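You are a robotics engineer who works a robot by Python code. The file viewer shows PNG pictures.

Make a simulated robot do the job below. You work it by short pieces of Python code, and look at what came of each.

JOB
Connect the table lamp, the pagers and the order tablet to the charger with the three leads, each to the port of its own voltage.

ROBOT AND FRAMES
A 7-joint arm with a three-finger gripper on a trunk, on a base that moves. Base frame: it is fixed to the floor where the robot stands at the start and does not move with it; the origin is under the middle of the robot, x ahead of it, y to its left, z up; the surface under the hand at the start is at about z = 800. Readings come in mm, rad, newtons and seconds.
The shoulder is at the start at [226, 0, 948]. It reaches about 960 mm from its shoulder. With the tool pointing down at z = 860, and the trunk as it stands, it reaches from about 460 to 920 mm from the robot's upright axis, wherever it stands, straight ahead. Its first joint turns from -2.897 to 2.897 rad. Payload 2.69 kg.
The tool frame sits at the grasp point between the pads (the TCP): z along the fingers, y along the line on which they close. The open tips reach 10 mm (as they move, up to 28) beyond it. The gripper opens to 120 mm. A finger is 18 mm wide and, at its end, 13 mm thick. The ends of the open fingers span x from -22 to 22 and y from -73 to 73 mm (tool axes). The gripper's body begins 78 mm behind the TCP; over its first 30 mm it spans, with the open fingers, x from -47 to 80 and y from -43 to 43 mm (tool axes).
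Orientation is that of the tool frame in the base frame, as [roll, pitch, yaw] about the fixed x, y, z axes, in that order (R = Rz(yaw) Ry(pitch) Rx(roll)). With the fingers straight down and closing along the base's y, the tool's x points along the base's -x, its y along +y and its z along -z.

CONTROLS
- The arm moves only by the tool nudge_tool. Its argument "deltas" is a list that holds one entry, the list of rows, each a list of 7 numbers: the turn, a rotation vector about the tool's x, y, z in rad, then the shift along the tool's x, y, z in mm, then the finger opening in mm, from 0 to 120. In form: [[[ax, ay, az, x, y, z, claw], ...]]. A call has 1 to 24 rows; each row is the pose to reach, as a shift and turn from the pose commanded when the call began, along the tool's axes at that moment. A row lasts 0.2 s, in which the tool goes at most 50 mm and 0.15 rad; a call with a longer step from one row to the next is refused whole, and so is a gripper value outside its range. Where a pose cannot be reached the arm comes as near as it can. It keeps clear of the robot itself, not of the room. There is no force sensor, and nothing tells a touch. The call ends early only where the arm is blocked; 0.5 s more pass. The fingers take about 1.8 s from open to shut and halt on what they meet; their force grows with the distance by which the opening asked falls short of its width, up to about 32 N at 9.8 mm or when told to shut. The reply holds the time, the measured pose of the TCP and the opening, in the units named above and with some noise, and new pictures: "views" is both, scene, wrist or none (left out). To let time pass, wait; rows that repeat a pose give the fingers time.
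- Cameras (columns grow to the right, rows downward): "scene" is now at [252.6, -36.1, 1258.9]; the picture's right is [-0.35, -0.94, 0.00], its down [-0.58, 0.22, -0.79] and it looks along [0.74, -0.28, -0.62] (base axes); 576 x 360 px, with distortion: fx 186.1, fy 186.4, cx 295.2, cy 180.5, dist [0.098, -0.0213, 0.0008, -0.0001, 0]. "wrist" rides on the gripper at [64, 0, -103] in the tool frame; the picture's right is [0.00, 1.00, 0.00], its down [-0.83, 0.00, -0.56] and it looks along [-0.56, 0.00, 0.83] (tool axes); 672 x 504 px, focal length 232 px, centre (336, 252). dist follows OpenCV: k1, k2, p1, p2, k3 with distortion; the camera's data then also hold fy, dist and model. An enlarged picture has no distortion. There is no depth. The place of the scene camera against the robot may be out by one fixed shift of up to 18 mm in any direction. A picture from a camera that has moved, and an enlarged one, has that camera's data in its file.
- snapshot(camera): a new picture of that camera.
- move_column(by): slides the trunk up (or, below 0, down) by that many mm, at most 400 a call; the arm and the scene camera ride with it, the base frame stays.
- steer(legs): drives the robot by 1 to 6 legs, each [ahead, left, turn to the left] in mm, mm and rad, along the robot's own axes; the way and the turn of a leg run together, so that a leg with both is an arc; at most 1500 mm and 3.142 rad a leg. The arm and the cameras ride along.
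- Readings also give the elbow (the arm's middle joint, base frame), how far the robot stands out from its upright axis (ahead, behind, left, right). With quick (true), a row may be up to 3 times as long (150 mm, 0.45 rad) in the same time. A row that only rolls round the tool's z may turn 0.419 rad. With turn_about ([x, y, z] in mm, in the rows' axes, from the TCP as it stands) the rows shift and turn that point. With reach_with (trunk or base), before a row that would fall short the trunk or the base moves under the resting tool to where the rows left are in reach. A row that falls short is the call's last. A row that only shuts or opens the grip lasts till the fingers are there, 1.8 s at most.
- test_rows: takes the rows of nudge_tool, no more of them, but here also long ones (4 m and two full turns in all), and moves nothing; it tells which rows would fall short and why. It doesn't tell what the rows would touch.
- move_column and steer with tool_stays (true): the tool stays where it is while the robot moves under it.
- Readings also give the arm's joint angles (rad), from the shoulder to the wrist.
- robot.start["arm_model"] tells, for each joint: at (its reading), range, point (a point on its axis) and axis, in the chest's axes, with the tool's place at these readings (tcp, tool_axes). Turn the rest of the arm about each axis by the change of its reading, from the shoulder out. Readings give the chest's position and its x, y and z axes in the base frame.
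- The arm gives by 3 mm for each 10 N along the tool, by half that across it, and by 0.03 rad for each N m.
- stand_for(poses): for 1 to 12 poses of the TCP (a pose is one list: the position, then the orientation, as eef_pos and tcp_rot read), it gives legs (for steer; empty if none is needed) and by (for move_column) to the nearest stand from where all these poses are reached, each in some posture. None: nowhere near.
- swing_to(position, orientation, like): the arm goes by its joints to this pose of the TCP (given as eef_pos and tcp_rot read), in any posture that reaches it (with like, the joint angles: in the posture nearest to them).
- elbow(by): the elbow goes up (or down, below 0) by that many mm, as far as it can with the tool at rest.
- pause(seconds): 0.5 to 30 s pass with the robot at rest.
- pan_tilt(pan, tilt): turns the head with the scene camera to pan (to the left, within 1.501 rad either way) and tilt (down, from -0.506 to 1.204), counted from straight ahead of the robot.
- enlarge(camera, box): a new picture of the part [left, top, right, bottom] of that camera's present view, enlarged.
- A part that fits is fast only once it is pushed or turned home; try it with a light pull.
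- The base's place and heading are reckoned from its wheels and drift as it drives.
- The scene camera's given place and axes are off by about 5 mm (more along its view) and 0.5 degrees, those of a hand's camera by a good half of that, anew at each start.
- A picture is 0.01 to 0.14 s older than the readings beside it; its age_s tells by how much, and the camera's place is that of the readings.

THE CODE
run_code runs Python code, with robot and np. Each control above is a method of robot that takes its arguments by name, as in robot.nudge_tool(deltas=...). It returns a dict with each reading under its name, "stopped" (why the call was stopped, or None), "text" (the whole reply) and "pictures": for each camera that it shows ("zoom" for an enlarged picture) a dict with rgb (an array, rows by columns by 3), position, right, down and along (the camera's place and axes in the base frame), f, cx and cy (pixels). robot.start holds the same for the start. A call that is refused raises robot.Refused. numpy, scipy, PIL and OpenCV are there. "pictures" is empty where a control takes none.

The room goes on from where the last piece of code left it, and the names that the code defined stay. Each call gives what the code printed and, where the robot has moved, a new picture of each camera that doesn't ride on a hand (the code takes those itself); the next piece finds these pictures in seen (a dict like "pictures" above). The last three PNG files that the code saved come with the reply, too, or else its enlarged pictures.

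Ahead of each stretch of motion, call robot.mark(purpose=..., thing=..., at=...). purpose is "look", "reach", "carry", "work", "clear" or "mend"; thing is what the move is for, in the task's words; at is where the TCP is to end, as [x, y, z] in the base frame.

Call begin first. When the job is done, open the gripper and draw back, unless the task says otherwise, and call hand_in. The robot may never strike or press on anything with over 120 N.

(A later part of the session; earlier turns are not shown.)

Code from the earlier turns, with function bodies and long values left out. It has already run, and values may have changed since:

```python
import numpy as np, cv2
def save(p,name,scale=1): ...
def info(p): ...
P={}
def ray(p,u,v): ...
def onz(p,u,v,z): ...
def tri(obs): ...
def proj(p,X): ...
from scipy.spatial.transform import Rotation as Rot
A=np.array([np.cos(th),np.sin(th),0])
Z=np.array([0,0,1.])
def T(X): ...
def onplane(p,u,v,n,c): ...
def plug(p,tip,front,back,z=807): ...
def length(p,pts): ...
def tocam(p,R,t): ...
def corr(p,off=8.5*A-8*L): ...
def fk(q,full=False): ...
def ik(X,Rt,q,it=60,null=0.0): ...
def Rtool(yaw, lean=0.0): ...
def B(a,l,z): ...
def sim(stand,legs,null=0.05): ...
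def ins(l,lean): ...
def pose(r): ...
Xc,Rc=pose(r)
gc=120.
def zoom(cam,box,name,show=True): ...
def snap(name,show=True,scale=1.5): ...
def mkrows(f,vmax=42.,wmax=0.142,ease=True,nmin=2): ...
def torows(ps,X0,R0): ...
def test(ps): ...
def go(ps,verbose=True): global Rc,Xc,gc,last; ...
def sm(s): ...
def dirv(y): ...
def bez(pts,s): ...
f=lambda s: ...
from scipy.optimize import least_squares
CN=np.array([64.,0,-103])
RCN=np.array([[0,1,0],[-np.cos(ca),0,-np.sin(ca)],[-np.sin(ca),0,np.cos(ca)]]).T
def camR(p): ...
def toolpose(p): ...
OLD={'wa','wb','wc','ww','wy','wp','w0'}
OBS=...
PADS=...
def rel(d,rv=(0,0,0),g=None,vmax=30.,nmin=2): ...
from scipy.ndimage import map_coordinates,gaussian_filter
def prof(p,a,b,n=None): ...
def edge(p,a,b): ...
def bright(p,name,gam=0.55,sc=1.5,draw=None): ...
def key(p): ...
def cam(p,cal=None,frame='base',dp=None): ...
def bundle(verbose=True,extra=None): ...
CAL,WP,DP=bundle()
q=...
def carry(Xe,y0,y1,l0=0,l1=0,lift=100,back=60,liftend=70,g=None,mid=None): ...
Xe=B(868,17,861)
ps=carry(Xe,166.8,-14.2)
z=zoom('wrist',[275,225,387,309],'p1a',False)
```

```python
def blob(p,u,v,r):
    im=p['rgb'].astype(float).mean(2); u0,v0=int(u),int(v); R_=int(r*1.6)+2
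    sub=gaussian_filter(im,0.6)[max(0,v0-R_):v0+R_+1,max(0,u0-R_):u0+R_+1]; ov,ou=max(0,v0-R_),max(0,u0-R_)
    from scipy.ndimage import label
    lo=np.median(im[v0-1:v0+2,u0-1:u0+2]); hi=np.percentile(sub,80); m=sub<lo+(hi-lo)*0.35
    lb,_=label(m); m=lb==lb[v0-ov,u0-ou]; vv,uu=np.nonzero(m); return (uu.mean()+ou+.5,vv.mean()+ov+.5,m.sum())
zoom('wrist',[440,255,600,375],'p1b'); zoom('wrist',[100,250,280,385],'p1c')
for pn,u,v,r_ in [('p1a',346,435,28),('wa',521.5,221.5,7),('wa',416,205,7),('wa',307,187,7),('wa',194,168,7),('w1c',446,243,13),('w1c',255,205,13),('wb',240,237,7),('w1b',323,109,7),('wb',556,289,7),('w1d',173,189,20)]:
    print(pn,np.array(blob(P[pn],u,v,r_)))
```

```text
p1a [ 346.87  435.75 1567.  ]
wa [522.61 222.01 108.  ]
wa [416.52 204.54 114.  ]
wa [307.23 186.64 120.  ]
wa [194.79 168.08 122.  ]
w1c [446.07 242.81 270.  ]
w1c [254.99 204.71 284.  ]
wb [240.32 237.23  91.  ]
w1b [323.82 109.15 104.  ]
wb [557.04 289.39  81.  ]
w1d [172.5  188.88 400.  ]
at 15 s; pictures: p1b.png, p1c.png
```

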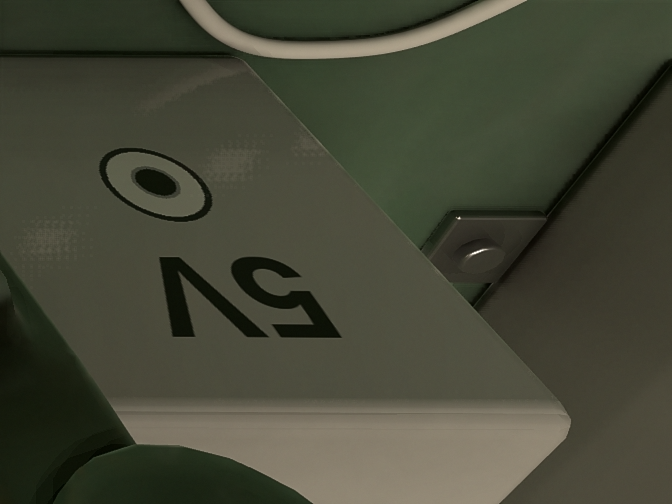

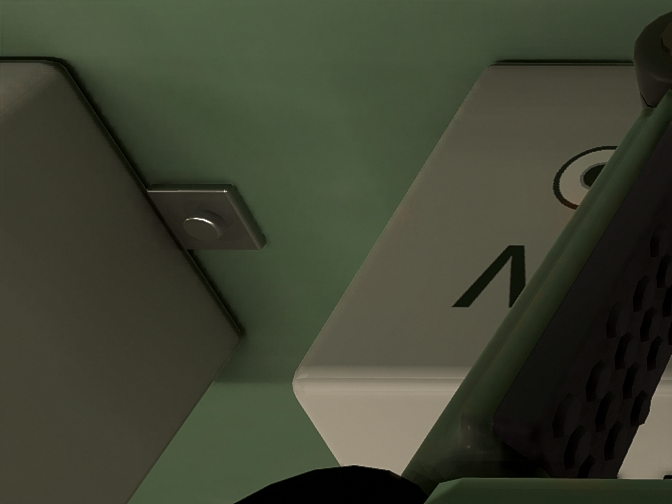

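```python
b5=blob(P['p1b'],155,181,22);print(b5)
OBS['s5']=[('wa',522.6,222.0),('w1c',446.1,242.8),('p1b',b5[0],b5[1])]
OBS['s9']=[('wa',416.5,204.5),('w1c',255.0,204.7)]
OBS['s12']=[('wa',307.2,186.6),('p1a',346.9,435.7)]
OBS['s24']=[('wa',194.8,168.1),('p1c',602,177)]
OBS['spag']=[('wb',240.3,237.2),('w1b',323.8,109.15)]
OBS['scr3']=[('w1c',601,342),('p1b',479,256)]
OBS['s24']=[('wa',194.8,168.1)]
OBS['slamp']=[('wb',557.0,289.4)];OBS['sord']=[('w1d',172.5,188.9)]
_tri=tri
def tri(obs):
    if len(obs)==1: return onplane(*obs[0],A,926),np.zeros(1)
    return _tri(obs)
def extra(W,zp):
    o=list((W['s5']-2*W['s9']+W['s12'])/0.1)+list((W['s9']-2*W['s12']+W['s24'])/0.1)
    o+=[(W[n][2]-W['s12'][2])/0.15 for n in('s5','s9','s24')]+[(W[n][2]-W['s12'][2])/0.5 for n in('spag','slamp','sord')]
    d=W['s5']-W['s24'];d/=np.linalg.norm(d);n=np.cross(d,Z)
    o+=[(W[k]-W['s12'])@n/1.5 for k in('spag','slamp','sord')]
    o+=[(W['scr1'][2]-W['scr2'][2])/.4,(W['scr3'][2]-W['scr2'][2])/.4]
    return o
CAL,WP,DP=bundle(extra=extra)
q=cam(P['g1a']); PL=[q['R'].T@(WP[n]-q['X']) for n in('W1front','W1rear','W1rel')];print(PL)
q=cam(P['p1a']); print('socket in tool',q['R'].T@(WP['s12']-q['X']),'normal',q['R'].T@np.cross((WP['s5']-WP['s24'])/np.linalg.norm(WP['s5']-WP['s24']),Z)*57.3)
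d=WP['s5']-WP['s24'];print('row yaw',np.degrees(np.arctan2(d[1],d[0]))-90,np.linalg.norm(d)/3)
for pn,uv in (('p1a',(380,253)),('p1b',(100,55)),('p1c',(560,61)),('p1c',(30,58))): print('foot',T(onplane(cam(P[pn]),*uv,A,T(WP['s12'])[0])))
e1=edge(P['p1a'],(268,437),(277,437)); print(e1,'ring r',np.linalg.norm(onplane(q,*e1,A,T(WP['s12'])[0])-WP['s12']))
```

```text
(np.float64(155.71134020618558), np.float64(182.36211340206185), np.int64(776))
cal [ 1.62  1.66  2.24  0.2   0.01 -0.34] [0.39 0.25 0.98 0.09 0.12 0.11] 
odo [ 1.9   2.98 -0.26] ztip [ 9.63 26.32] [0.93 1.05] zplug 803.78 1.21 hw -0.07 rms 1.78 max 10.1
W1rel [742.28 120.52 803.84] [690.29 298.32 803.84]
W1rear [732.08 122.9  803.75] [679.82 298.14 803.75]
W1front [705.21 129.28 803.73] [652.22 297.75 803.73]
W2rel [723.74  42.89 803.7 ] [691.3  218.51 803.7 ]
W2rear [713.61  45.4  803.64] [680.86 218.48 803.64]
W2front [686.27  51.77 803.96] [652.79 217.97 803.96]
O1front [ 667.98 -137.4   803.89] [681.3   30.07 803.89]
O2front [ 596.06 -172.97  803.7 ] [620.26 -22.01 803.7 ]
s5 [ 928.96 -105.25  837.16] [926.51 125.04 837.16]
s9 [ 916.07 -157.8   837.18] [926.85  70.93 837.18]
spag [972.32  79.3  837.84] [923.44 314.59 837.84]
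scr1 [1000.05  160.14  847.1 ] [930.56 399.76 847.1 ]
scr2 [963.03  -6.44 847.65] [935.39 229.18 847.65]
s12 [ 903.22 -210.38  837.23] [927.24  16.81 837.23]
s24 [ 890.38 -262.96  837.26] [927.65 -37.32 837.26]
scr3 [948.95 -56.87 848.96] [934.06 176.83 848.96]
slamp [1021.15  266.89  837.4 ] [924.92 508.42 837.4 ]
sord [ 841.13 -469.02  837.34] [ 930.27 -249.17  837.34]
[ 508.4  -43.7 1156.5] [ 0.02 -0.03  0.12 -0.2  -0.19 -0.02]
[ 677.6   -1.2 1156.3] [-0.29  0.77 -0.23  0.2   0.13 -0.1 ]
[794.5 109.7 988.1] [0.19 0.65 0.48 0.05 0.   0.01]
[791.2 109.2 929.7] [-0.55 -0.21 -0.58  0.01  0.01 -0.06]
[ 782.7 -179.5  964.5] [-0.27 -0.33  0.21 -0.08  0.03  0.22]
[array([-23.55,  -0.36,  23.68]), array([ 4.05, -0.07, 23.63]), array([14.53,  0.  , 23.52])]
socket in tool [-59.5   -0.43  24.66] normal [-57.3    0.32   0.26]
row yaw -13.747810573513192 54.12192083438614
foot [927.24  21.13 799.97]
foot [927.24 132.11 799.84]
foot [927.24 -56.93 799.81]
foot [ 927.24 -181.8   800.32]
[274.2 437. ] ring r 9.065002220786372
at 15 s; pictures: none, as the robot has not moved
```

```python
del OBS['scr3']; OBS['scr2'].append(('p1b',479,256))
def extra(W,zp):
    o=list((W['s5']-2*W['s9']+W['s12'])/0.1)+list((W['s9']-2*W['s12']+W['s24'])/0.1)
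    o+=[(W[n][2]-W['s12'][2])/0.15 for n in('s5','s9','s24')]+[(W[n][2]-W['s12'][2])/0.5 for n in('spag','slamp','sord')]
    d=W['s5']-W['s24'];d/=np.linalg.norm(d);n=np.cross(d,Z)
    o+=[(W[k]-W['s12'])@n/1.5 for k in('spag','slamp','sord')]
    o+=[(W['scr1'][2]-W['scr2'][2])/.4]
    return o
DP={}
CAL,WP,DP=bundle(extra=extra)
q=cam(P['g1a']); PL=[q['R'].T@(WP[n]-q['X']) for n in('W1front','W1rear','W1rel')];print(PL)
q=cam(P['p1a']); print('socket in tool',q['R'].T@(WP['s12']-q['X']),'normal',q['R'].T@np.cross((WP['s5']-WP['s24'])/np.linalg.norm(WP['s5']-WP['s24']),Z)*57.3)
d=WP['s5']-WP['s24'];print('row yaw',np.degrees(np.arctan2(d[1],d[0]))-90,np.linalg.norm(d)/3)
for pn,uv in (('p1a',(380,253)),('p1b',(100,55)),('p1c',(560,61)),('p1c',(30,58))): print('foot',T(onplane(cam(P[pn]),*uv,A,T(WP['s12'])[0])),T(onz(cam(P[pn]),*uv,800)))
print('ring r',np.linalg.norm(onplane(q,*e1,A,T(WP['s12'])[0])-WP['s12']))
```

```text
cal [ 1.62  1.72  2.07  0.28  0.09 -0.45] [0.39 0.25 0.98 0.09 0.12 0.12] 
odo [-0.    0.22 -0.13] ztip [ 9.67 26.62] [0.93 1.06] zplug 803.31 1.21 hw -0.01 rms 0.46 max 1.6
W1rel [742.49 120.71 803.35] [690.46 298.56 803.35]
W1rear [732.28 123.08 803.28] [679.97 298.36 803.28]
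W1front [705.4  129.43 803.29] [652.36 297.95 803.29]
W2rel [724.06  42.94 803.24] [691.59 218.64 803.24]
W2rear [713.92  45.46 803.18] [681.15 218.6  803.18]
W2front [686.58  51.84 803.51] [653.08 218.11 803.51]
O1front [ 668.46 -137.43  803.44] [681.77  30.15 803.44]
O2front [ 596.68 -173.    803.19] [620.87 -21.89 803.19]
s5 [ 928.32 -104.68  837.28] [925.74 125.43 837.28]
s9 [ 915.71 -157.3   837.29] [926.38  71.33 837.29]
spag [972.55  79.39 837.25] [923.64 314.73 837.25]
scr1 [1055.46  185.47  801.51] [978.1  437.86 801.51]
scr2 [1013.89   -5.3   801.53] [984.42 242.72 801.53]
s12 [ 903.1  -209.91  837.29] [927.01  17.23 837.29]
s24 [ 890.49 -262.53  837.3 ] [927.65 -36.87 837.3 ]
slamp [1016.57  263.74  837.29] [921.25 504.25 837.29]
sord [ 841.16 -467.77  837.28] [ 929.99 -247.95  837.28]
[ 508.4  -43.7 1156.5] [ 0.   -0.    0.05 -0.    0.01 -0.01]
[ 677.6   -1.2 1156.3] [-0.35  0.2  -0.23 -0.02 -0.04 -0.02]
[794.5 109.7 988.1] [ 0.24  0.49  0.62  0.04 -0.    0.05]
[791.2 109.2 929.7] [-0.44 -0.42 -0.32  0.01  0.01 -0.03]
[ 782.7 -179.5  964.5] [ 0.09 -0.21 -0.12  0.    0.   -0.01]
[array([-23.52,  -0.32,  23.86]), array([ 4.1 , -0.08, 23.84]), array([14.58, -0.03, 23.75])]
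socket in tool [-59.63  -0.34  24.96] normal [-57.3    0.36   0.29]
row yaw -13.47583598182348 54.10475300791854
foot [927.01  21.46 799.86] [926.91  21.46 800.  ]
foot [927.01 133.34 798.58] [925.92 132.35 800.  ]
foot [927.01 -56.55 800.49] [927.4  -56.78 800.  ]
foot [ 927.01 -180.19  802.27] [ 928.8 -183.   800. ]
ring r 9.080984212365205
at 15 s; pictures: none, as the robot has not moved
```

```python
def alignrows(front,pdir,sock,sdir,gap,vmax=12.):
    # all in the present tool frame; gap: distance of the plug body's face from the port face
    pdir=np.array(pdir,float)/np.linalg.norm(pdir); sdir=np.array(sdir,float)/np.linalg.norm(sdir)
    rv=np.cross(pdir,sdir); Rr=Rot.from_rotvec(rv).as_matrix()
    d=np.array(sock)-sdir*gap-Rr@np.array(front); print('shift',d,'turn',np.degrees(rv))
    X0,R0,g0=Xc.copy(),Rc.copy(),gc; ax=sdir*(d@sdir)
    return mkrows(lambda s:(X0+R0@(ax*s+(d-ax)*min(1,s*1.5)),R0@Rot.from_rotvec(rv*min(1,s*1.5)).as_matrix(),g0),vmax=vmax)
ps=alignrows([-23.5,-0.32,23.85],[-27.6,-0.2,0],[-59.5,-0.34,24.6],[-57.3,0.36,0.1],12.0)
go(ps)
z,r=snap('p2',False); print(T(toolpose(z)[0]))
z=zoom('wrist',[275,225,387,309],'p2a',False); bright(z,'b1.png',0.7)
zoom('wrist',[440,240,600,360],'p2b')
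```

```text
shift [-24.04  -0.41   0.69] turn [-0.    0.1  -0.78]
t 15.7 meas [ 870.1 -200.7  860.7] meas-cmd(tool) [-0.74  1.52 -0.39] rot deg [ 0.04 -0.04  0.07] grip 12.1 q [-0.35  1.8   1.41  1.6   1.33  1.72  2.09] stopped None
[891.15  17.46 859.86]
at 16 s; pictures: scene, b1.png, p2b.png
```

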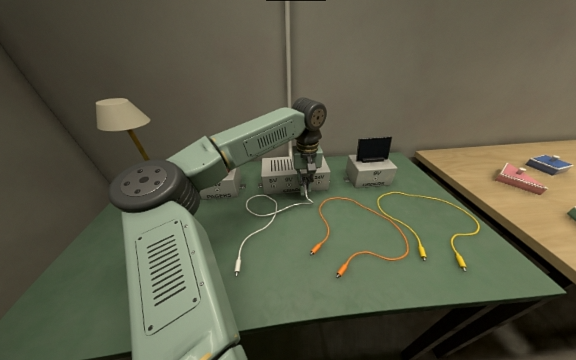

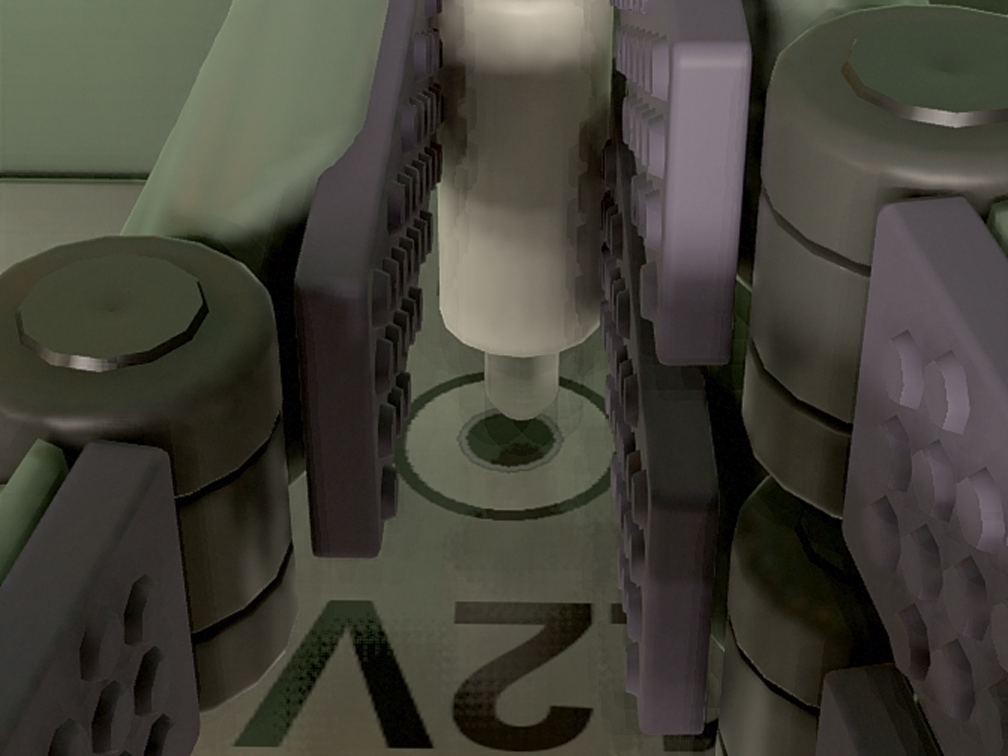

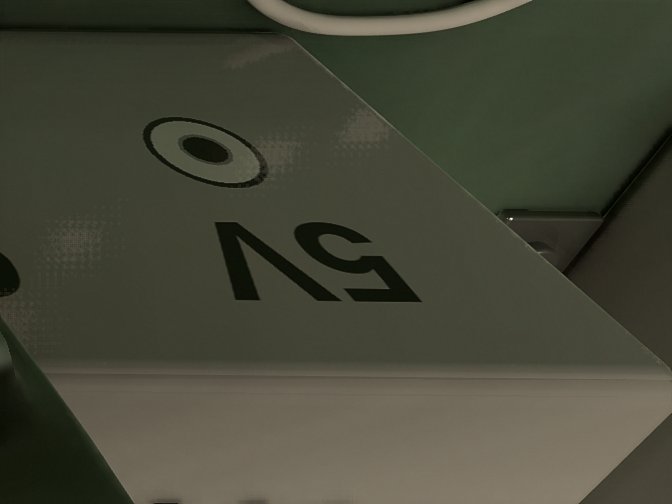

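```python
b5=blob(P['p2b'],206,149,22);print(b5)
OBS['s5'].append(('p2b',b5[0],b5[1]));OBS['s12'].append(('p2a',340.4,293.3))
CAL,WP,DP=bundle(False,extra=extra)
q=cam(P['g1a']); PL=[q['R'].T@(WP[n]-q['X']) for n in('W1front','W1rear','W1rel')];print(PL)
q=cam(P['p2a']); print(DP[key(P['p2a'])],'socket in tool',q['R'].T@(WP['s12']-q['X']),'normal',q['R'].T@np.cross((WP['s5']-WP['s24'])/np.linalg.norm(WP['s5']-WP['s24']),Z)*57.3)
def circ(c,n,r,k=40):
    n=np.array(n,float);n/=np.linalg.norm(n);a=np.cross(n,[0.01,0.02,1]);a/=np.linalg.norm(a);b=np.cross(n,a)
    return [np.array(c)+r*(a*np.cos(t)+b*np.sin(t)) for t in np.linspace(0,2*np.pi,k,endpoint=False)]
def plugpts(fr,d):
    fr=np.array(fr,float);d=np.array(d,float)/np.linalg.norm(d)
    return circ(fr,d,6,24)+circ(fr+d*8.3,d,2.75,16)+circ(fr+d*9.7,d,1.4,10)+circ(fr-d*27.6,d,6,24)+circ(fr-d*38.1,d,3,12)
qt=cam(P['p2a'],frame='tool'); S=q['R'].T@(WP['s12']-q['X'])
bright(P['p2a'],'b1.png',0.7,2,[([proj(qt,x) for x in plugpts(PL[0],PL[0]-PL[1])],(255,0,0)),([proj(qt,x) for x in circ(S,[1,0,0],9)+circ(S,[1,0,0],3.9,20)],(0,255,255))])
```

```text
(np.float64(205.4257425742574), np.float64(149.875), np.int64(808))
cal [ 1.48  1.73  2.05  0.27  0.13 -0.41] [0.37 0.24 0.98 0.09 0.11 0.11] 
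odo [ 0.02  0.07 -0.12] ztip [ 9.66 26.56] [0.93 1.05] zplug 803.26 1.2 hw -0.03 rms 0.46 max 1.6
[array([-23.56,  -0.34,  23.89]), array([ 4.05, -0.08, 23.87]), array([14.54, -0.02, 23.78])]
[-0.34  0.13 -0.36 -0.01 -0.01  0.  ] socket in tool [-35.28  -1.06  23.15] normal [-57.3   -0.24  -0.11]
at 16 s; pictures: b1.png
```

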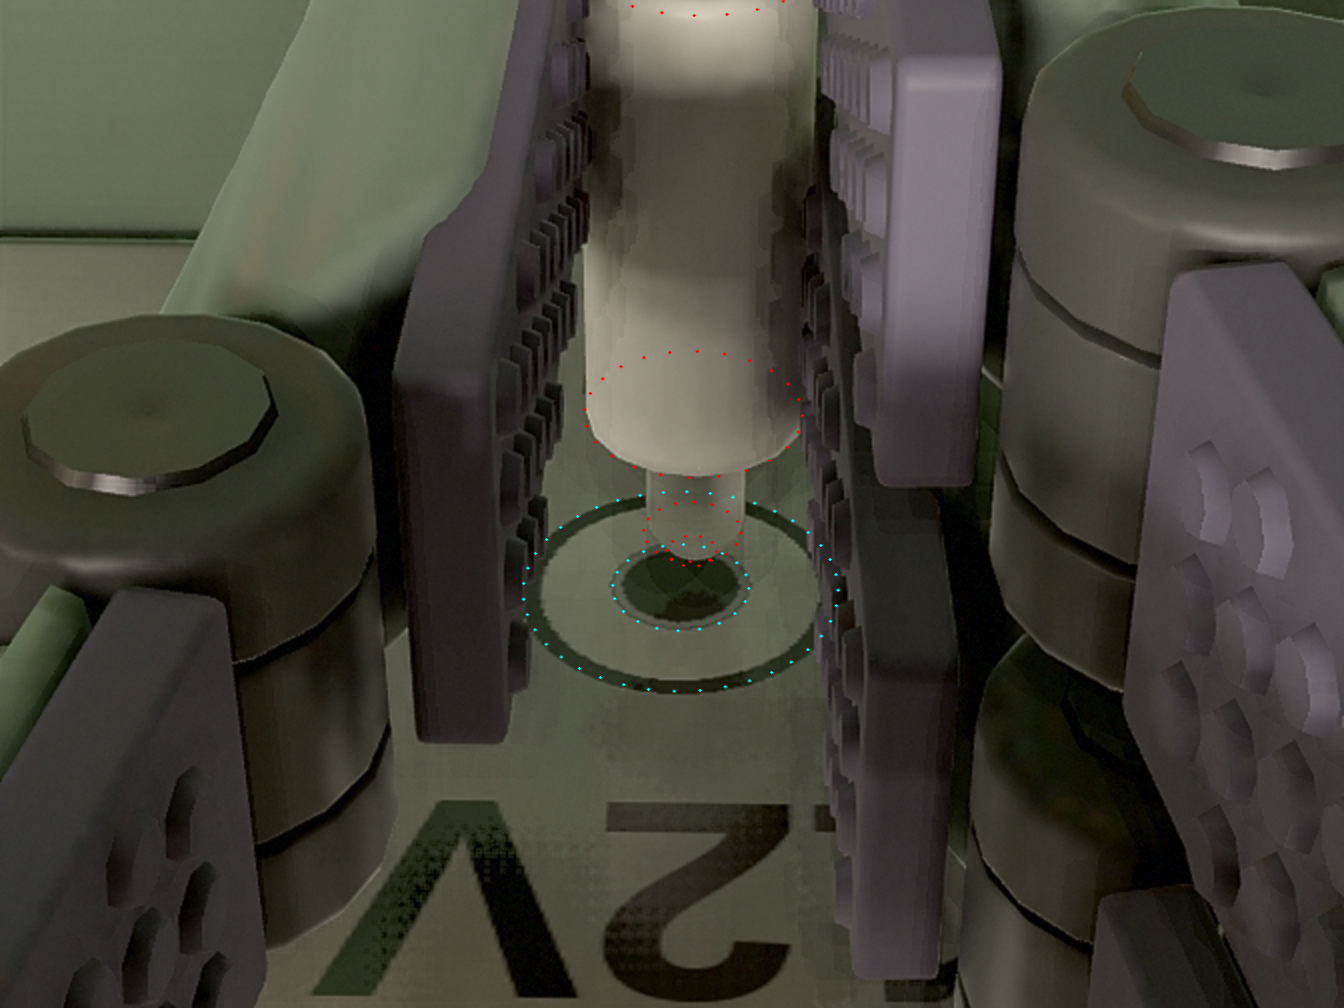

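```python
def pushrows(dx,dy,dz,rv=(0,0,0),step=3.):
    X0,R0,g0=Xc.copy(),Rc.copy(),gc; R1=R0@Rot.from_rotvec(np.radians(rv)).as_matrix()
    n=int(np.ceil((abs(dx)-1)/step)); xs=np.r_[-1.,np.linspace(-1,dx,n+1)[1:]]
    return [(X0+R0@np.array([x,dy,dz]),R1,g0) for x in xs]
robot.mark(purpose='work',thing='white plug into the charger 12V port',at=[float(v) for v in Xc+Rc@np.array([-12.7,-.8,-.7])])
go(pushrows(-12.7,-0.8,-0.7))
z,r=snap('p3',False); print(T(toolpose(z)[0]))
z=zoom('wrist',[275,225,387,309],'p3a',False); bright(z,'b1.png',0.7)
zoom('wrist',[440,240,600,360],'p3b')
```

```text
t 17.0 meas [ 878.1 -202.8  861.9] meas-cmd(tool) [ 3.69  2.14 -0.9 ] rot deg [-0.03  0.53  0.36] grip 12.1 q [-0.33  1.8   1.42  1.56  1.33  1.73  2.12] stopped None
[898.92  17.31 861.41]
at 17 s; pictures: scene, b1.png, p3b.png
```

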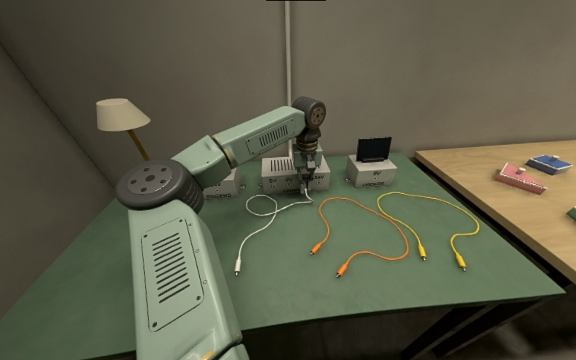

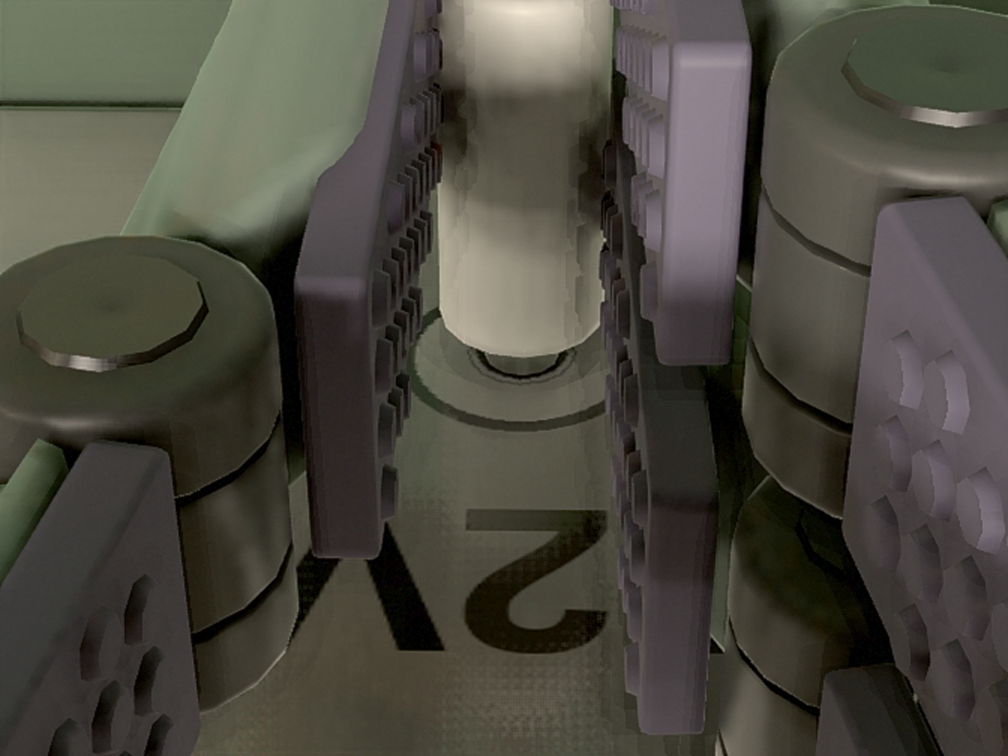

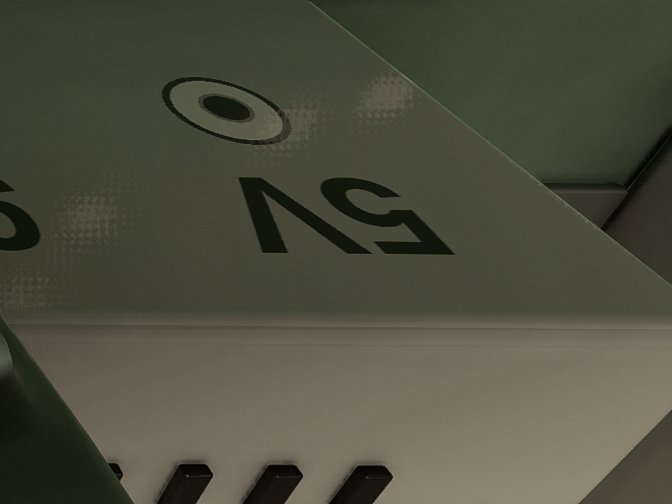

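```python
go(rel([-3.5,0,0],vmax=2.0))
z,r=snap('p4',False); print(T(toolpose(z)[0]))
z=zoom('wrist',[275,225,387,309],'p4a',False); bright(z,'b1.png',0.7)
zoom('wrist',[440,240,600,360],'p4b',False)
```

```text
t 17.8 meas [ 881.3 -203.9  863. ] meas-cmd(tool) [ 3.82  1.81 -2.01] rot deg [-0.32  0.7   0.08] grip 12.1 q [-0.32  1.8   1.42  1.54  1.34  1.74  2.13] stopped None
[903.65  18.01 862.63]
at 18 s; pictures: scene, b1.png
```

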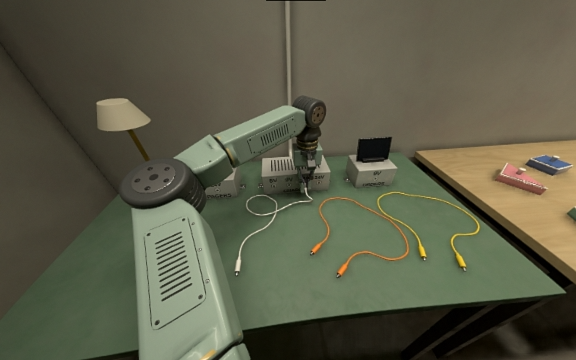

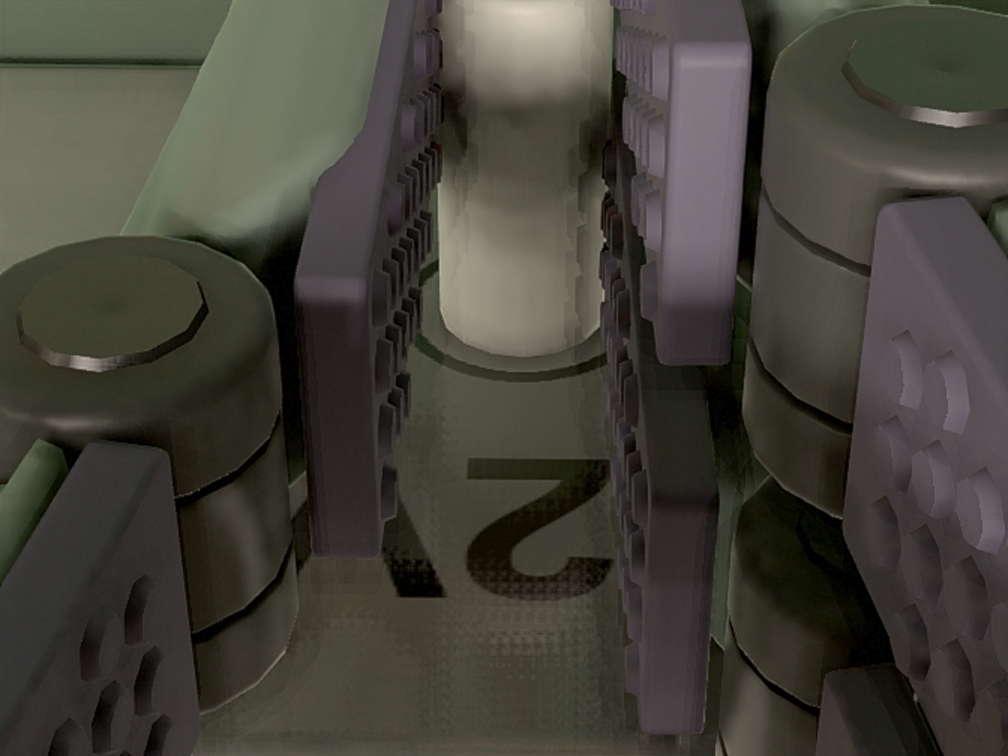

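```python
go(rel([4.9,0,-0.4],vmax=3.0))
z,r=snap('p5',False); print(T(toolpose(z)[0]))
z=zoom('wrist',[275,225,387,309],'p5a',False); bright(z,'b1.png',0.7)
```

```text
t 18.8 meas [ 881.1 -203.8  862.7] meas-cmd(tool) [-0.86  1.86 -1.31] rot deg [-0.09  0.07  0.07] grip 12.1 q [-0.33  1.8   1.42  1.55  1.34  1.73  2.12] stopped None
[902.84  18.22 861.57]
at 19 s; pictures: scene, b1.png
```

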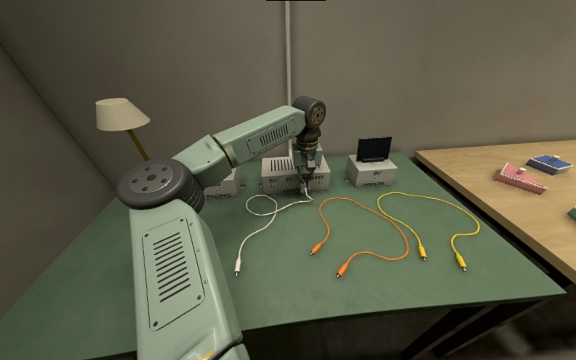

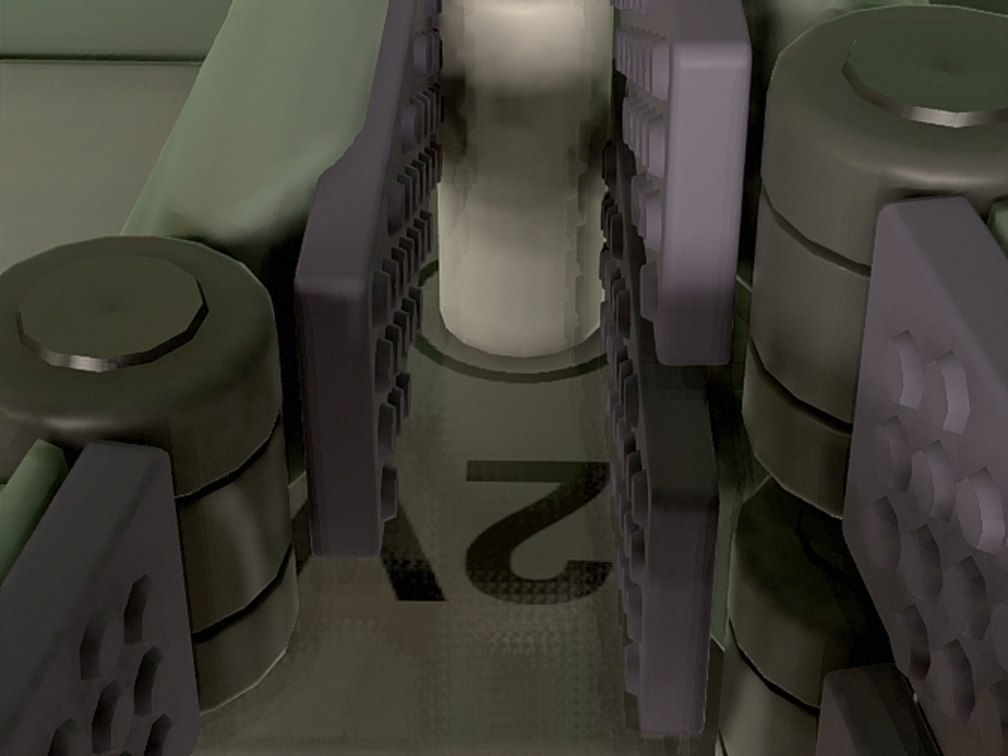

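```python
def release_to(Xe,y0,y1,l0=0,gopen=30.,gend=40.,up=95,high=70,back=14,mid=None):
    Xs=Xc.copy();R0=Rc.copy(); dR=Rot.from_matrix(R0@Rtool(y0,l0).T).as_rotvec()
    first=[(Xs,R0,gopen)]
    X1=Xs+R0@np.array([7.,0,-20]); first.append((Xs+R0@np.array([3.,0,-6]),R0,gopen)); first.append((X1,R0,gopen))
    pts=[X1,X1+R0@np.array([back*2.5,0,-up*0.7])+Z*up*0.2]+([mid] if mid is not None else [])+[Xe+Z*high,Xe]
    def f(s):
        u=np.clip(s/0.95,0,1); u=0.8*u+0.2*sm(u); v=sm((s-0.05)/0.5)
        return bez(pts,s),Rot.from_rotvec(dR*(1-u)).as_matrix()@Rtool(y0+(y1-y0)*u,l0*(1-v)),gopen+(gend-gopen)*sm(s*2)
    return first,mkrows(f,wmax=0.147)
Xe=np.array([709.5,46.0,868.])
a1,a2=release_to(Xe,-13.5,166.9); print(len(a2),test(a1+a2)); print(np.array([T(p[0]) for p in a2]).round(0)[::3])
robot.mark(purpose='clear',thing='white plug in the charger 12V port',at=[float(v) for v in a1[-1][0]])
go(a1)
z,r=snap('r1',False); z=zoom('wrist',[275,190,387,274],'r1a',False); bright(z,'b1.png',0.7)
robot.mark(purpose='reach',thing='white lead, second plug',at=[709.5,46.0,827.])
go(a2)
z,r=snap('h2'); z=zoom('wrist',[280,185,392,269],'h2a',False); bright(z,'b2.png',0.7)
```

```text
24 every row is in reach
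[[893.  16. 888.]
 [868.  31. 915.]
 [835.  58. 929.]
 [801.  90. 934.]
 [765. 125. 932.]
 [732. 160. 924.]
 [702. 191. 909.]
 [681. 213. 886.]]
t 20.3 meas [ 873.2 -205.2  883.7] meas-cmd(tool) [-0.46 -1.34 -2.3 ] rot deg [-0.09 -0.04  0.07] grip 29.5 q [-0.33  1.83  1.39  1.55  1.31  1.75  2.11] stopped None
t 25.7 meas [708.6  46.2 867.2] meas-cmd(tool) [-0.92  0.01  0.8 ] rot deg [ 0.03 -0.06  0.08] grip 39.5 q [-1.28  1.89  1.19  2.33  1.09  1.61 -0.9 ] stopped None
at 26 s; pictures: scene, b1.png, h2.png, b2.png
```

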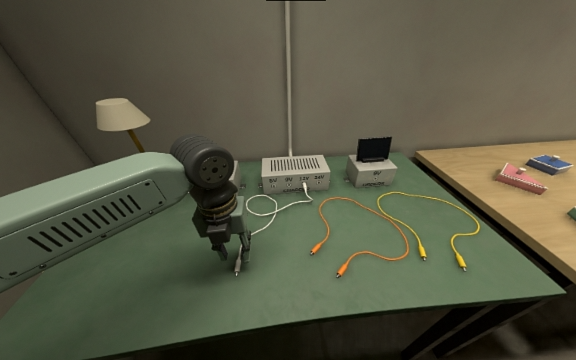

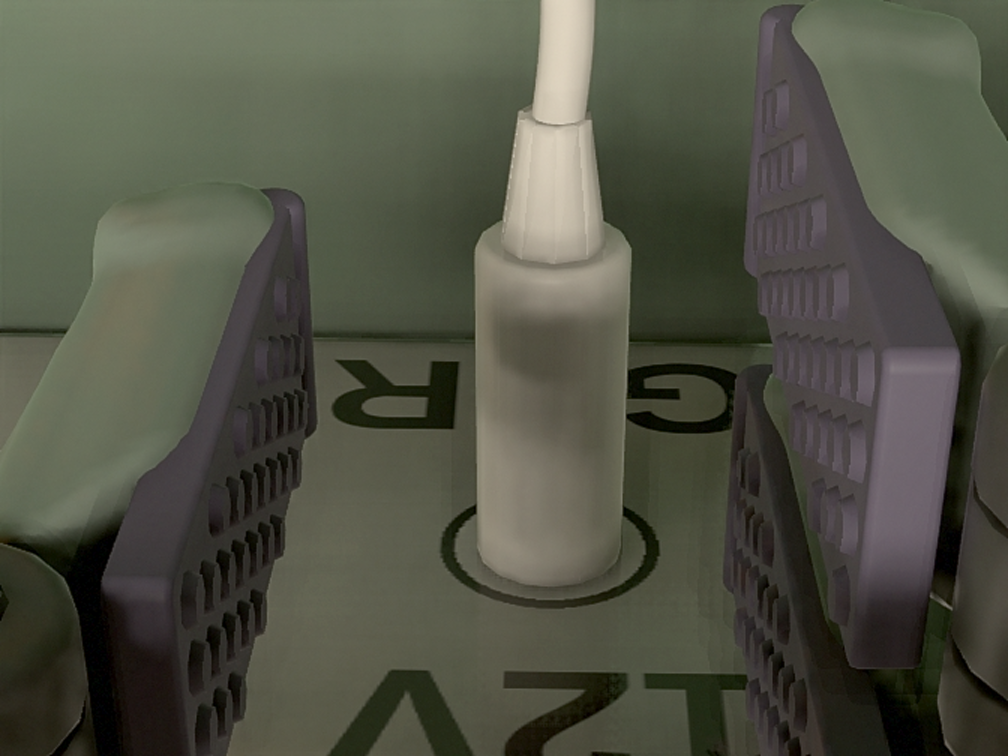

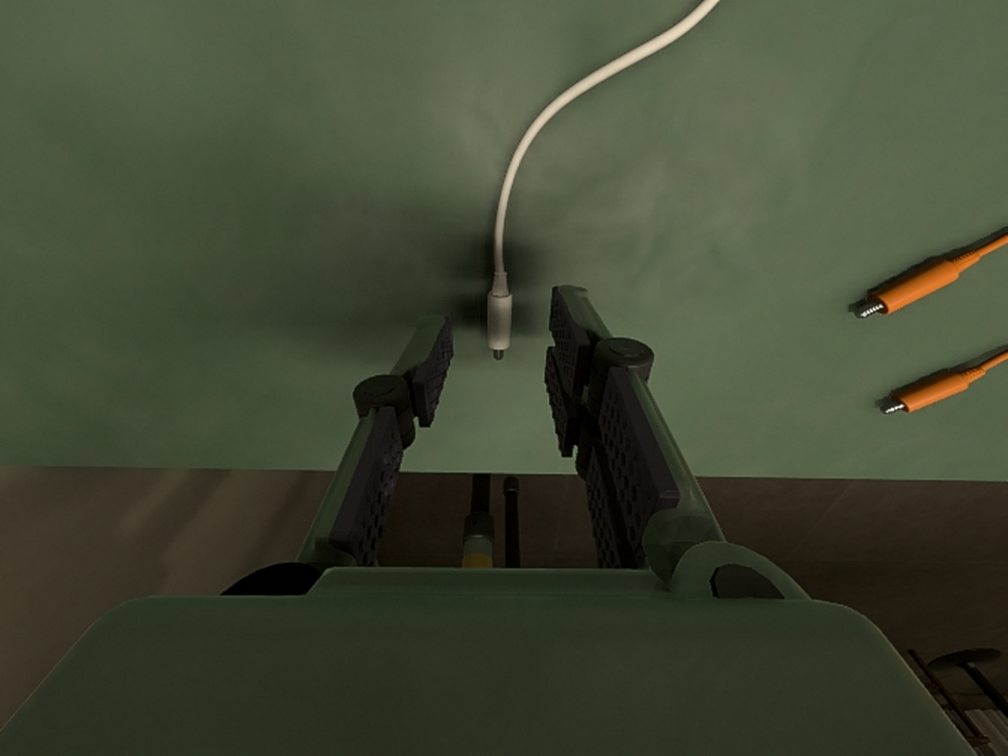

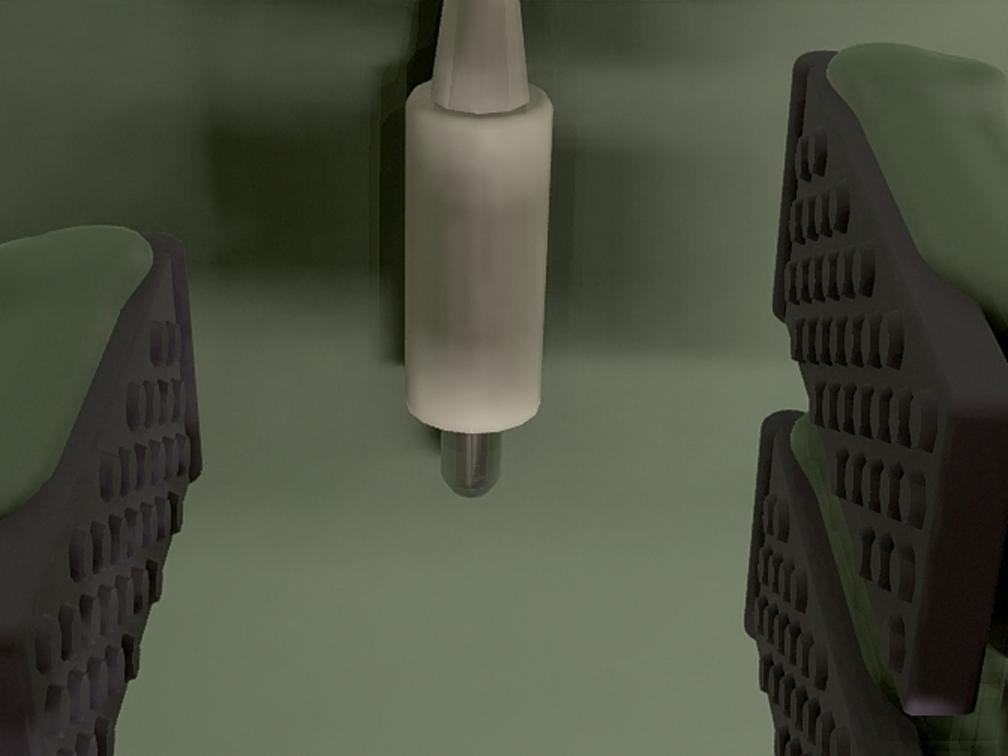

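```python
ZP=803.3
def tableplug(pn,rimtop,rear,sc=1.5):
    q=cam(P[pn]); F=onz(q,rimtop[0]/sc,rimtop[1]/sc,ZP+6)-6*Z; Rr=onz(q,rear[0]/sc,rear[1]/sc,ZP)
    f,r_=q['R'].T@(F-q['X']),q['R'].T@(Rr-q['X']); d=f-r_
    ang=np.degrees(np.arctan2(-d[1],-d[0]))
    print('front',f,'rear',r_,'len',np.linalg.norm(d).round(1),'turn about z',ang.round(2),'world',F,'tool-cmd',Rc.T@(q['X']-Xc)); return f,ang
def grasp(f,ang,thing,zt=23.3,xt=-23.6):
    X0,R0=Xc.copy(),Rc.copy(); Rz=Rot.from_euler('z',ang,degrees=True).as_matrix()
    d=f-Rz@np.array([xt,-0.2,zt]); print('shift',d)
    ps=mkrows(lambda s:(X0+R0@np.array([d[0]*sm(s*1.5),d[1]*sm(s*1.5),d[2]*s]),R0@Rot.from_euler('z',ang*sm(s*1.5),degrees=True).as_matrix(),40-14*s),vmax=16)
    ps.append((ps[-1][0],ps[-1][1],0.))
    robot.mark(purpose='reach',thing=thing,at=[float(v) for v in ps[-1][0]])
    go(ps)
f_,ang=tableplug('h2a',(473,432),(479,105))
grasp(f_,ang,'white lead, second plug')
z,r=snap('g2',False); print(toolpose(z)[0])
z=zoom('wrist',[275,200,387,284],'g2a',False); bright(z,'b1.png',0.7)
z=zoom('wrist',[275,215,387,299],'g2b',False)
```

```text
front [-22.56  -1.1   63.96] rear [ 4.66 -0.66 63.97] len 27.2 turn about z 0.91 world [686.75  52.27 803.3 ] tool-cmd [-1.05 -0.09  0.73]
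shift [ 1.04 -0.52 40.66]
t 27.5 meas [710.7  46.  827.9] meas-cmd(tool) [ 0.14  0.25 -0.56] rot deg [-0.15 -0.11 -0.32] grip 12.1 q [-1.27  1.85  1.3   2.38  1.18  1.55 -0.9 ] stopped None
[709.56  47.28 826.82]
at 28 s; pictures: scene, b1.png
```

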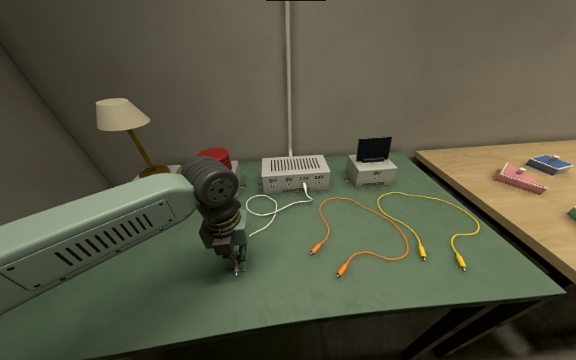

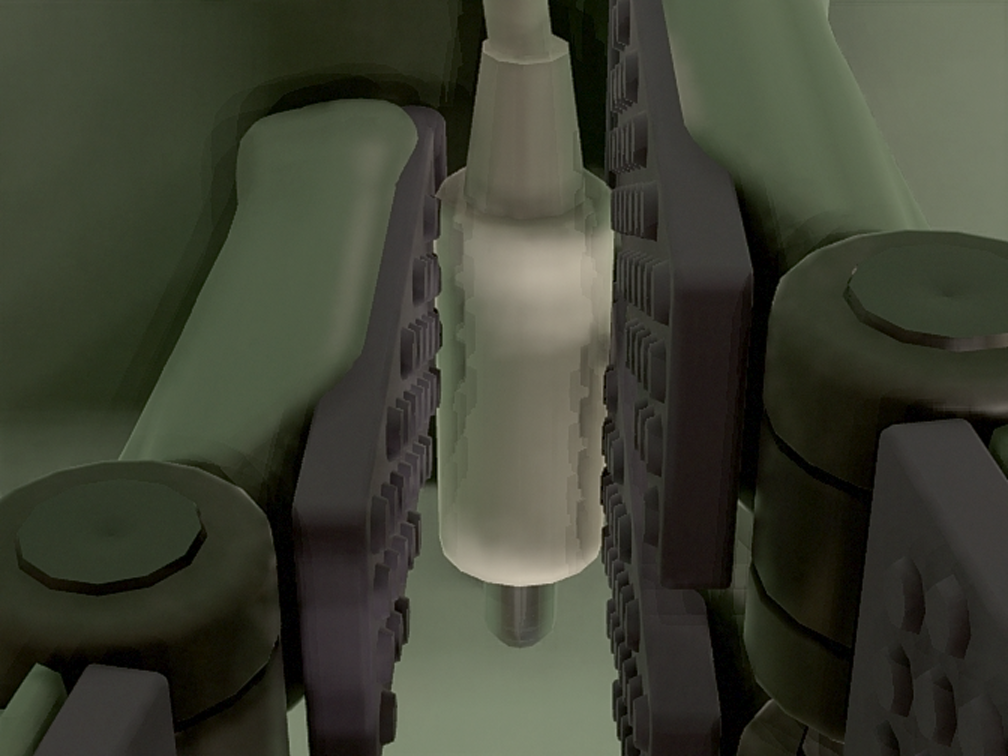

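```python
z=zoom('scene',[160,140,280,290],'sw',False); bright(z,'b1.png',0.7,2)
Xe=B(921.8-23.6-35,505,837.3)-Rtool(-13.6,39)[:,2]*23.6
ps=carry(Xe,166.0,-13.6,0,39,lift=130,liftend=70,back=70); print(len(ps),test(ps)); print(np.array([T(p[0]) for p in ps]).round(0)[::2])
def simrows(ps):
    ch=np.array(last['chest position']);Rb=np.array(last['chest axes']).T;q=np.array(last['joint angles']);out=[]
    for X,R,g in ps:
        q,e,er=ik(Rb.T@(X-ch),Rb.T@R,q,it=14,null=0.05);x,r_,pts,axs=fk(q,True);out.append((q,e,(Rb@pts.T).T+ch,(Rb@axs.T).T))
    return out
o=simrows(ps)
for q,e,pts,axs in o[::3]+[o[-1]]: print(q,round(e,1),'elbow',T(pts[3]).round(0),'wrist',T(pts[5]).round(0),'ax6',T(axs[5]))
print(last['chest position'],last['elbow'])
```

```text
25 every row is in reach
[[679. 221. 849.]
 [686. 238. 878.]
 [697. 260. 896.]
 [709. 286. 907.]
 [723. 313. 914.]
 [737. 341. 916.]
 [753. 369. 916.]
 [768. 395. 913.]
 [785. 420. 908.]
 [802. 444. 901.]
 [821. 465. 890.]
 [842. 483. 875.]
 [863. 490. 856.]]
[-1.27  1.86  1.24  2.35  1.14  1.59 -0.88] 0.0 elbow [ 425.  478. 1062.] wrist [ 679.  221. 1085.] ax6 [ 0.77  0.64 -0.  ]
[-1.27  1.83  1.15  2.24  1.11  1.72 -0.37] 0.0 elbow [ 423.  481. 1054.] wrist [ 691.  248. 1124.] ax6 [ 0.72  0.69 -0.  ]
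[-1.28  1.82  1.15  2.12  1.13  1.78  0.18] 0.0 elbow [ 419.  482. 1052.] wrist [ 709.  286. 1143.] ax6 [ 0.63  0.77 -0.  ]
[-1.29  1.83  1.18  1.99  1.16  1.81  0.75] 0.0 elbow [ 418.  481. 1055.] wrist [ 732.  328. 1151.] ax6 [ 0.52  0.85 -0.01]
[-1.22  1.89  1.29  1.79  1.17  1.86  1.31] 0.0 elbow [ 441.  472. 1070.] wrist [ 777.  366. 1150.] ax6 [ 0.4   0.92 -0.03]
[-1.1   1.97  1.45  1.62  1.23  1.92  1.82] 0.0 elbow [ 480.  453. 1092.] wrist [ 830.  376. 1138.] ax6 [0.3  0.95 0.07]
[-1.    2.02  1.6   1.56  1.4   1.91  2.25] 0.0 elbow [ 510.  435. 1105.] wrist [ 864.  361. 1112.] ax6 [0.29 0.92 0.28]
[-0.98  2.02  1.68  1.63  1.65  1.8   2.58] 0.0 elbow [ 516.  433. 1103.] wrist [ 864.  340. 1074.] ax6 [0.35 0.79 0.5 ]
[-0.98  1.97  1.71  1.66  1.81  1.68  2.74] 0.0 elbow [ 520.  441. 1083.] wrist [ 865.  342. 1039.] ax6 [0.38 0.72 0.58]
[-0.98  1.97  1.71  1.66  1.81  1.68  2.74] 0.0 elbow [ 520.  441. 1083.] wrist [ 865.  342. 1039.] ax6 [0.38 0.72 0.58]
[296.9, 41.9, 948.6] [531.9, 359.6, 1057.0]
at 28 s; pictures: scene, b1.png
```

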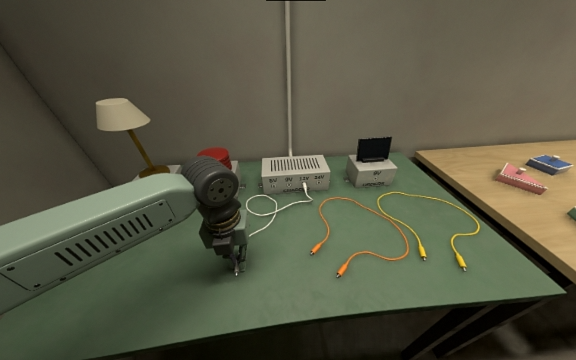

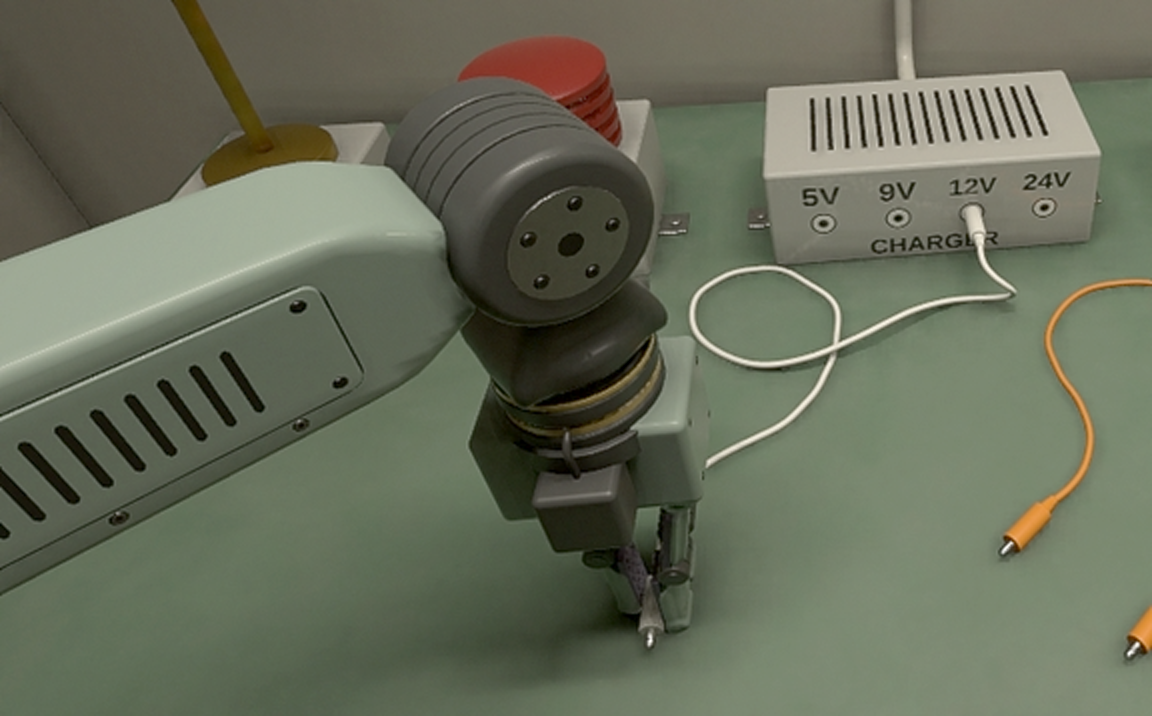

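```python
def carry(Xe,y0,y1,l0=0,l1=0,lift=100,back=60,liftend=70,g=None,mid=None,v0=0.3):
    Xs=Xc.copy(); R0=Rc.copy(); dR=Rot.from_matrix(R0@Rtool(y0,l0).T).as_rotvec()
    pts=[Xs,Xs+Z*lift]+([mid] if mid is not None else [])+[Xe+Z*liftend-dirv(y1)*back,Xe]
    gg=gc if g is None else g
    def f(s):
        u=np.clip((s-0.04)/0.94,0,1); u=0.7*u+0.3*sm(u); v=sm((s-v0)/(0.98-v0))
        return bez(pts,s),Rot.from_rotvec(dR*(1-u)).as_matrix()@Rtool(y0+(y1-y0)*u,l0+(l1-l0)*v),gg
    return mkrows(f,wmax=0.149)
ps=carry(Xe,166.0,-13.6,0,39,lift=130,liftend=70,back=70); print(len(ps),test(ps))
robot.mark(purpose='carry',thing='white lead to the table lamp',at=[float(v) for v in Xe+35*A])
go(ps)
z,r=snap('p6'); print(T(toolpose(z)[0]))
z=zoom('wrist',[275,235,387,319],'p6a',False); bright(z,'b1.png',0.7)
```

```text
24 every row is in reach
t 32.8 meas [956.8 264.9 855.8] meas-cmd(tool) [0.32 0.58 0.26] rot deg [-0.11 -0.15 -0.18] grip 12.1 q [-0.98  1.96  1.7   1.66  1.82  1.68  2.75] stopped None
[861.47 491.57 855.62]
at 33 s; pictures: scene, p6.png, b1.png
```

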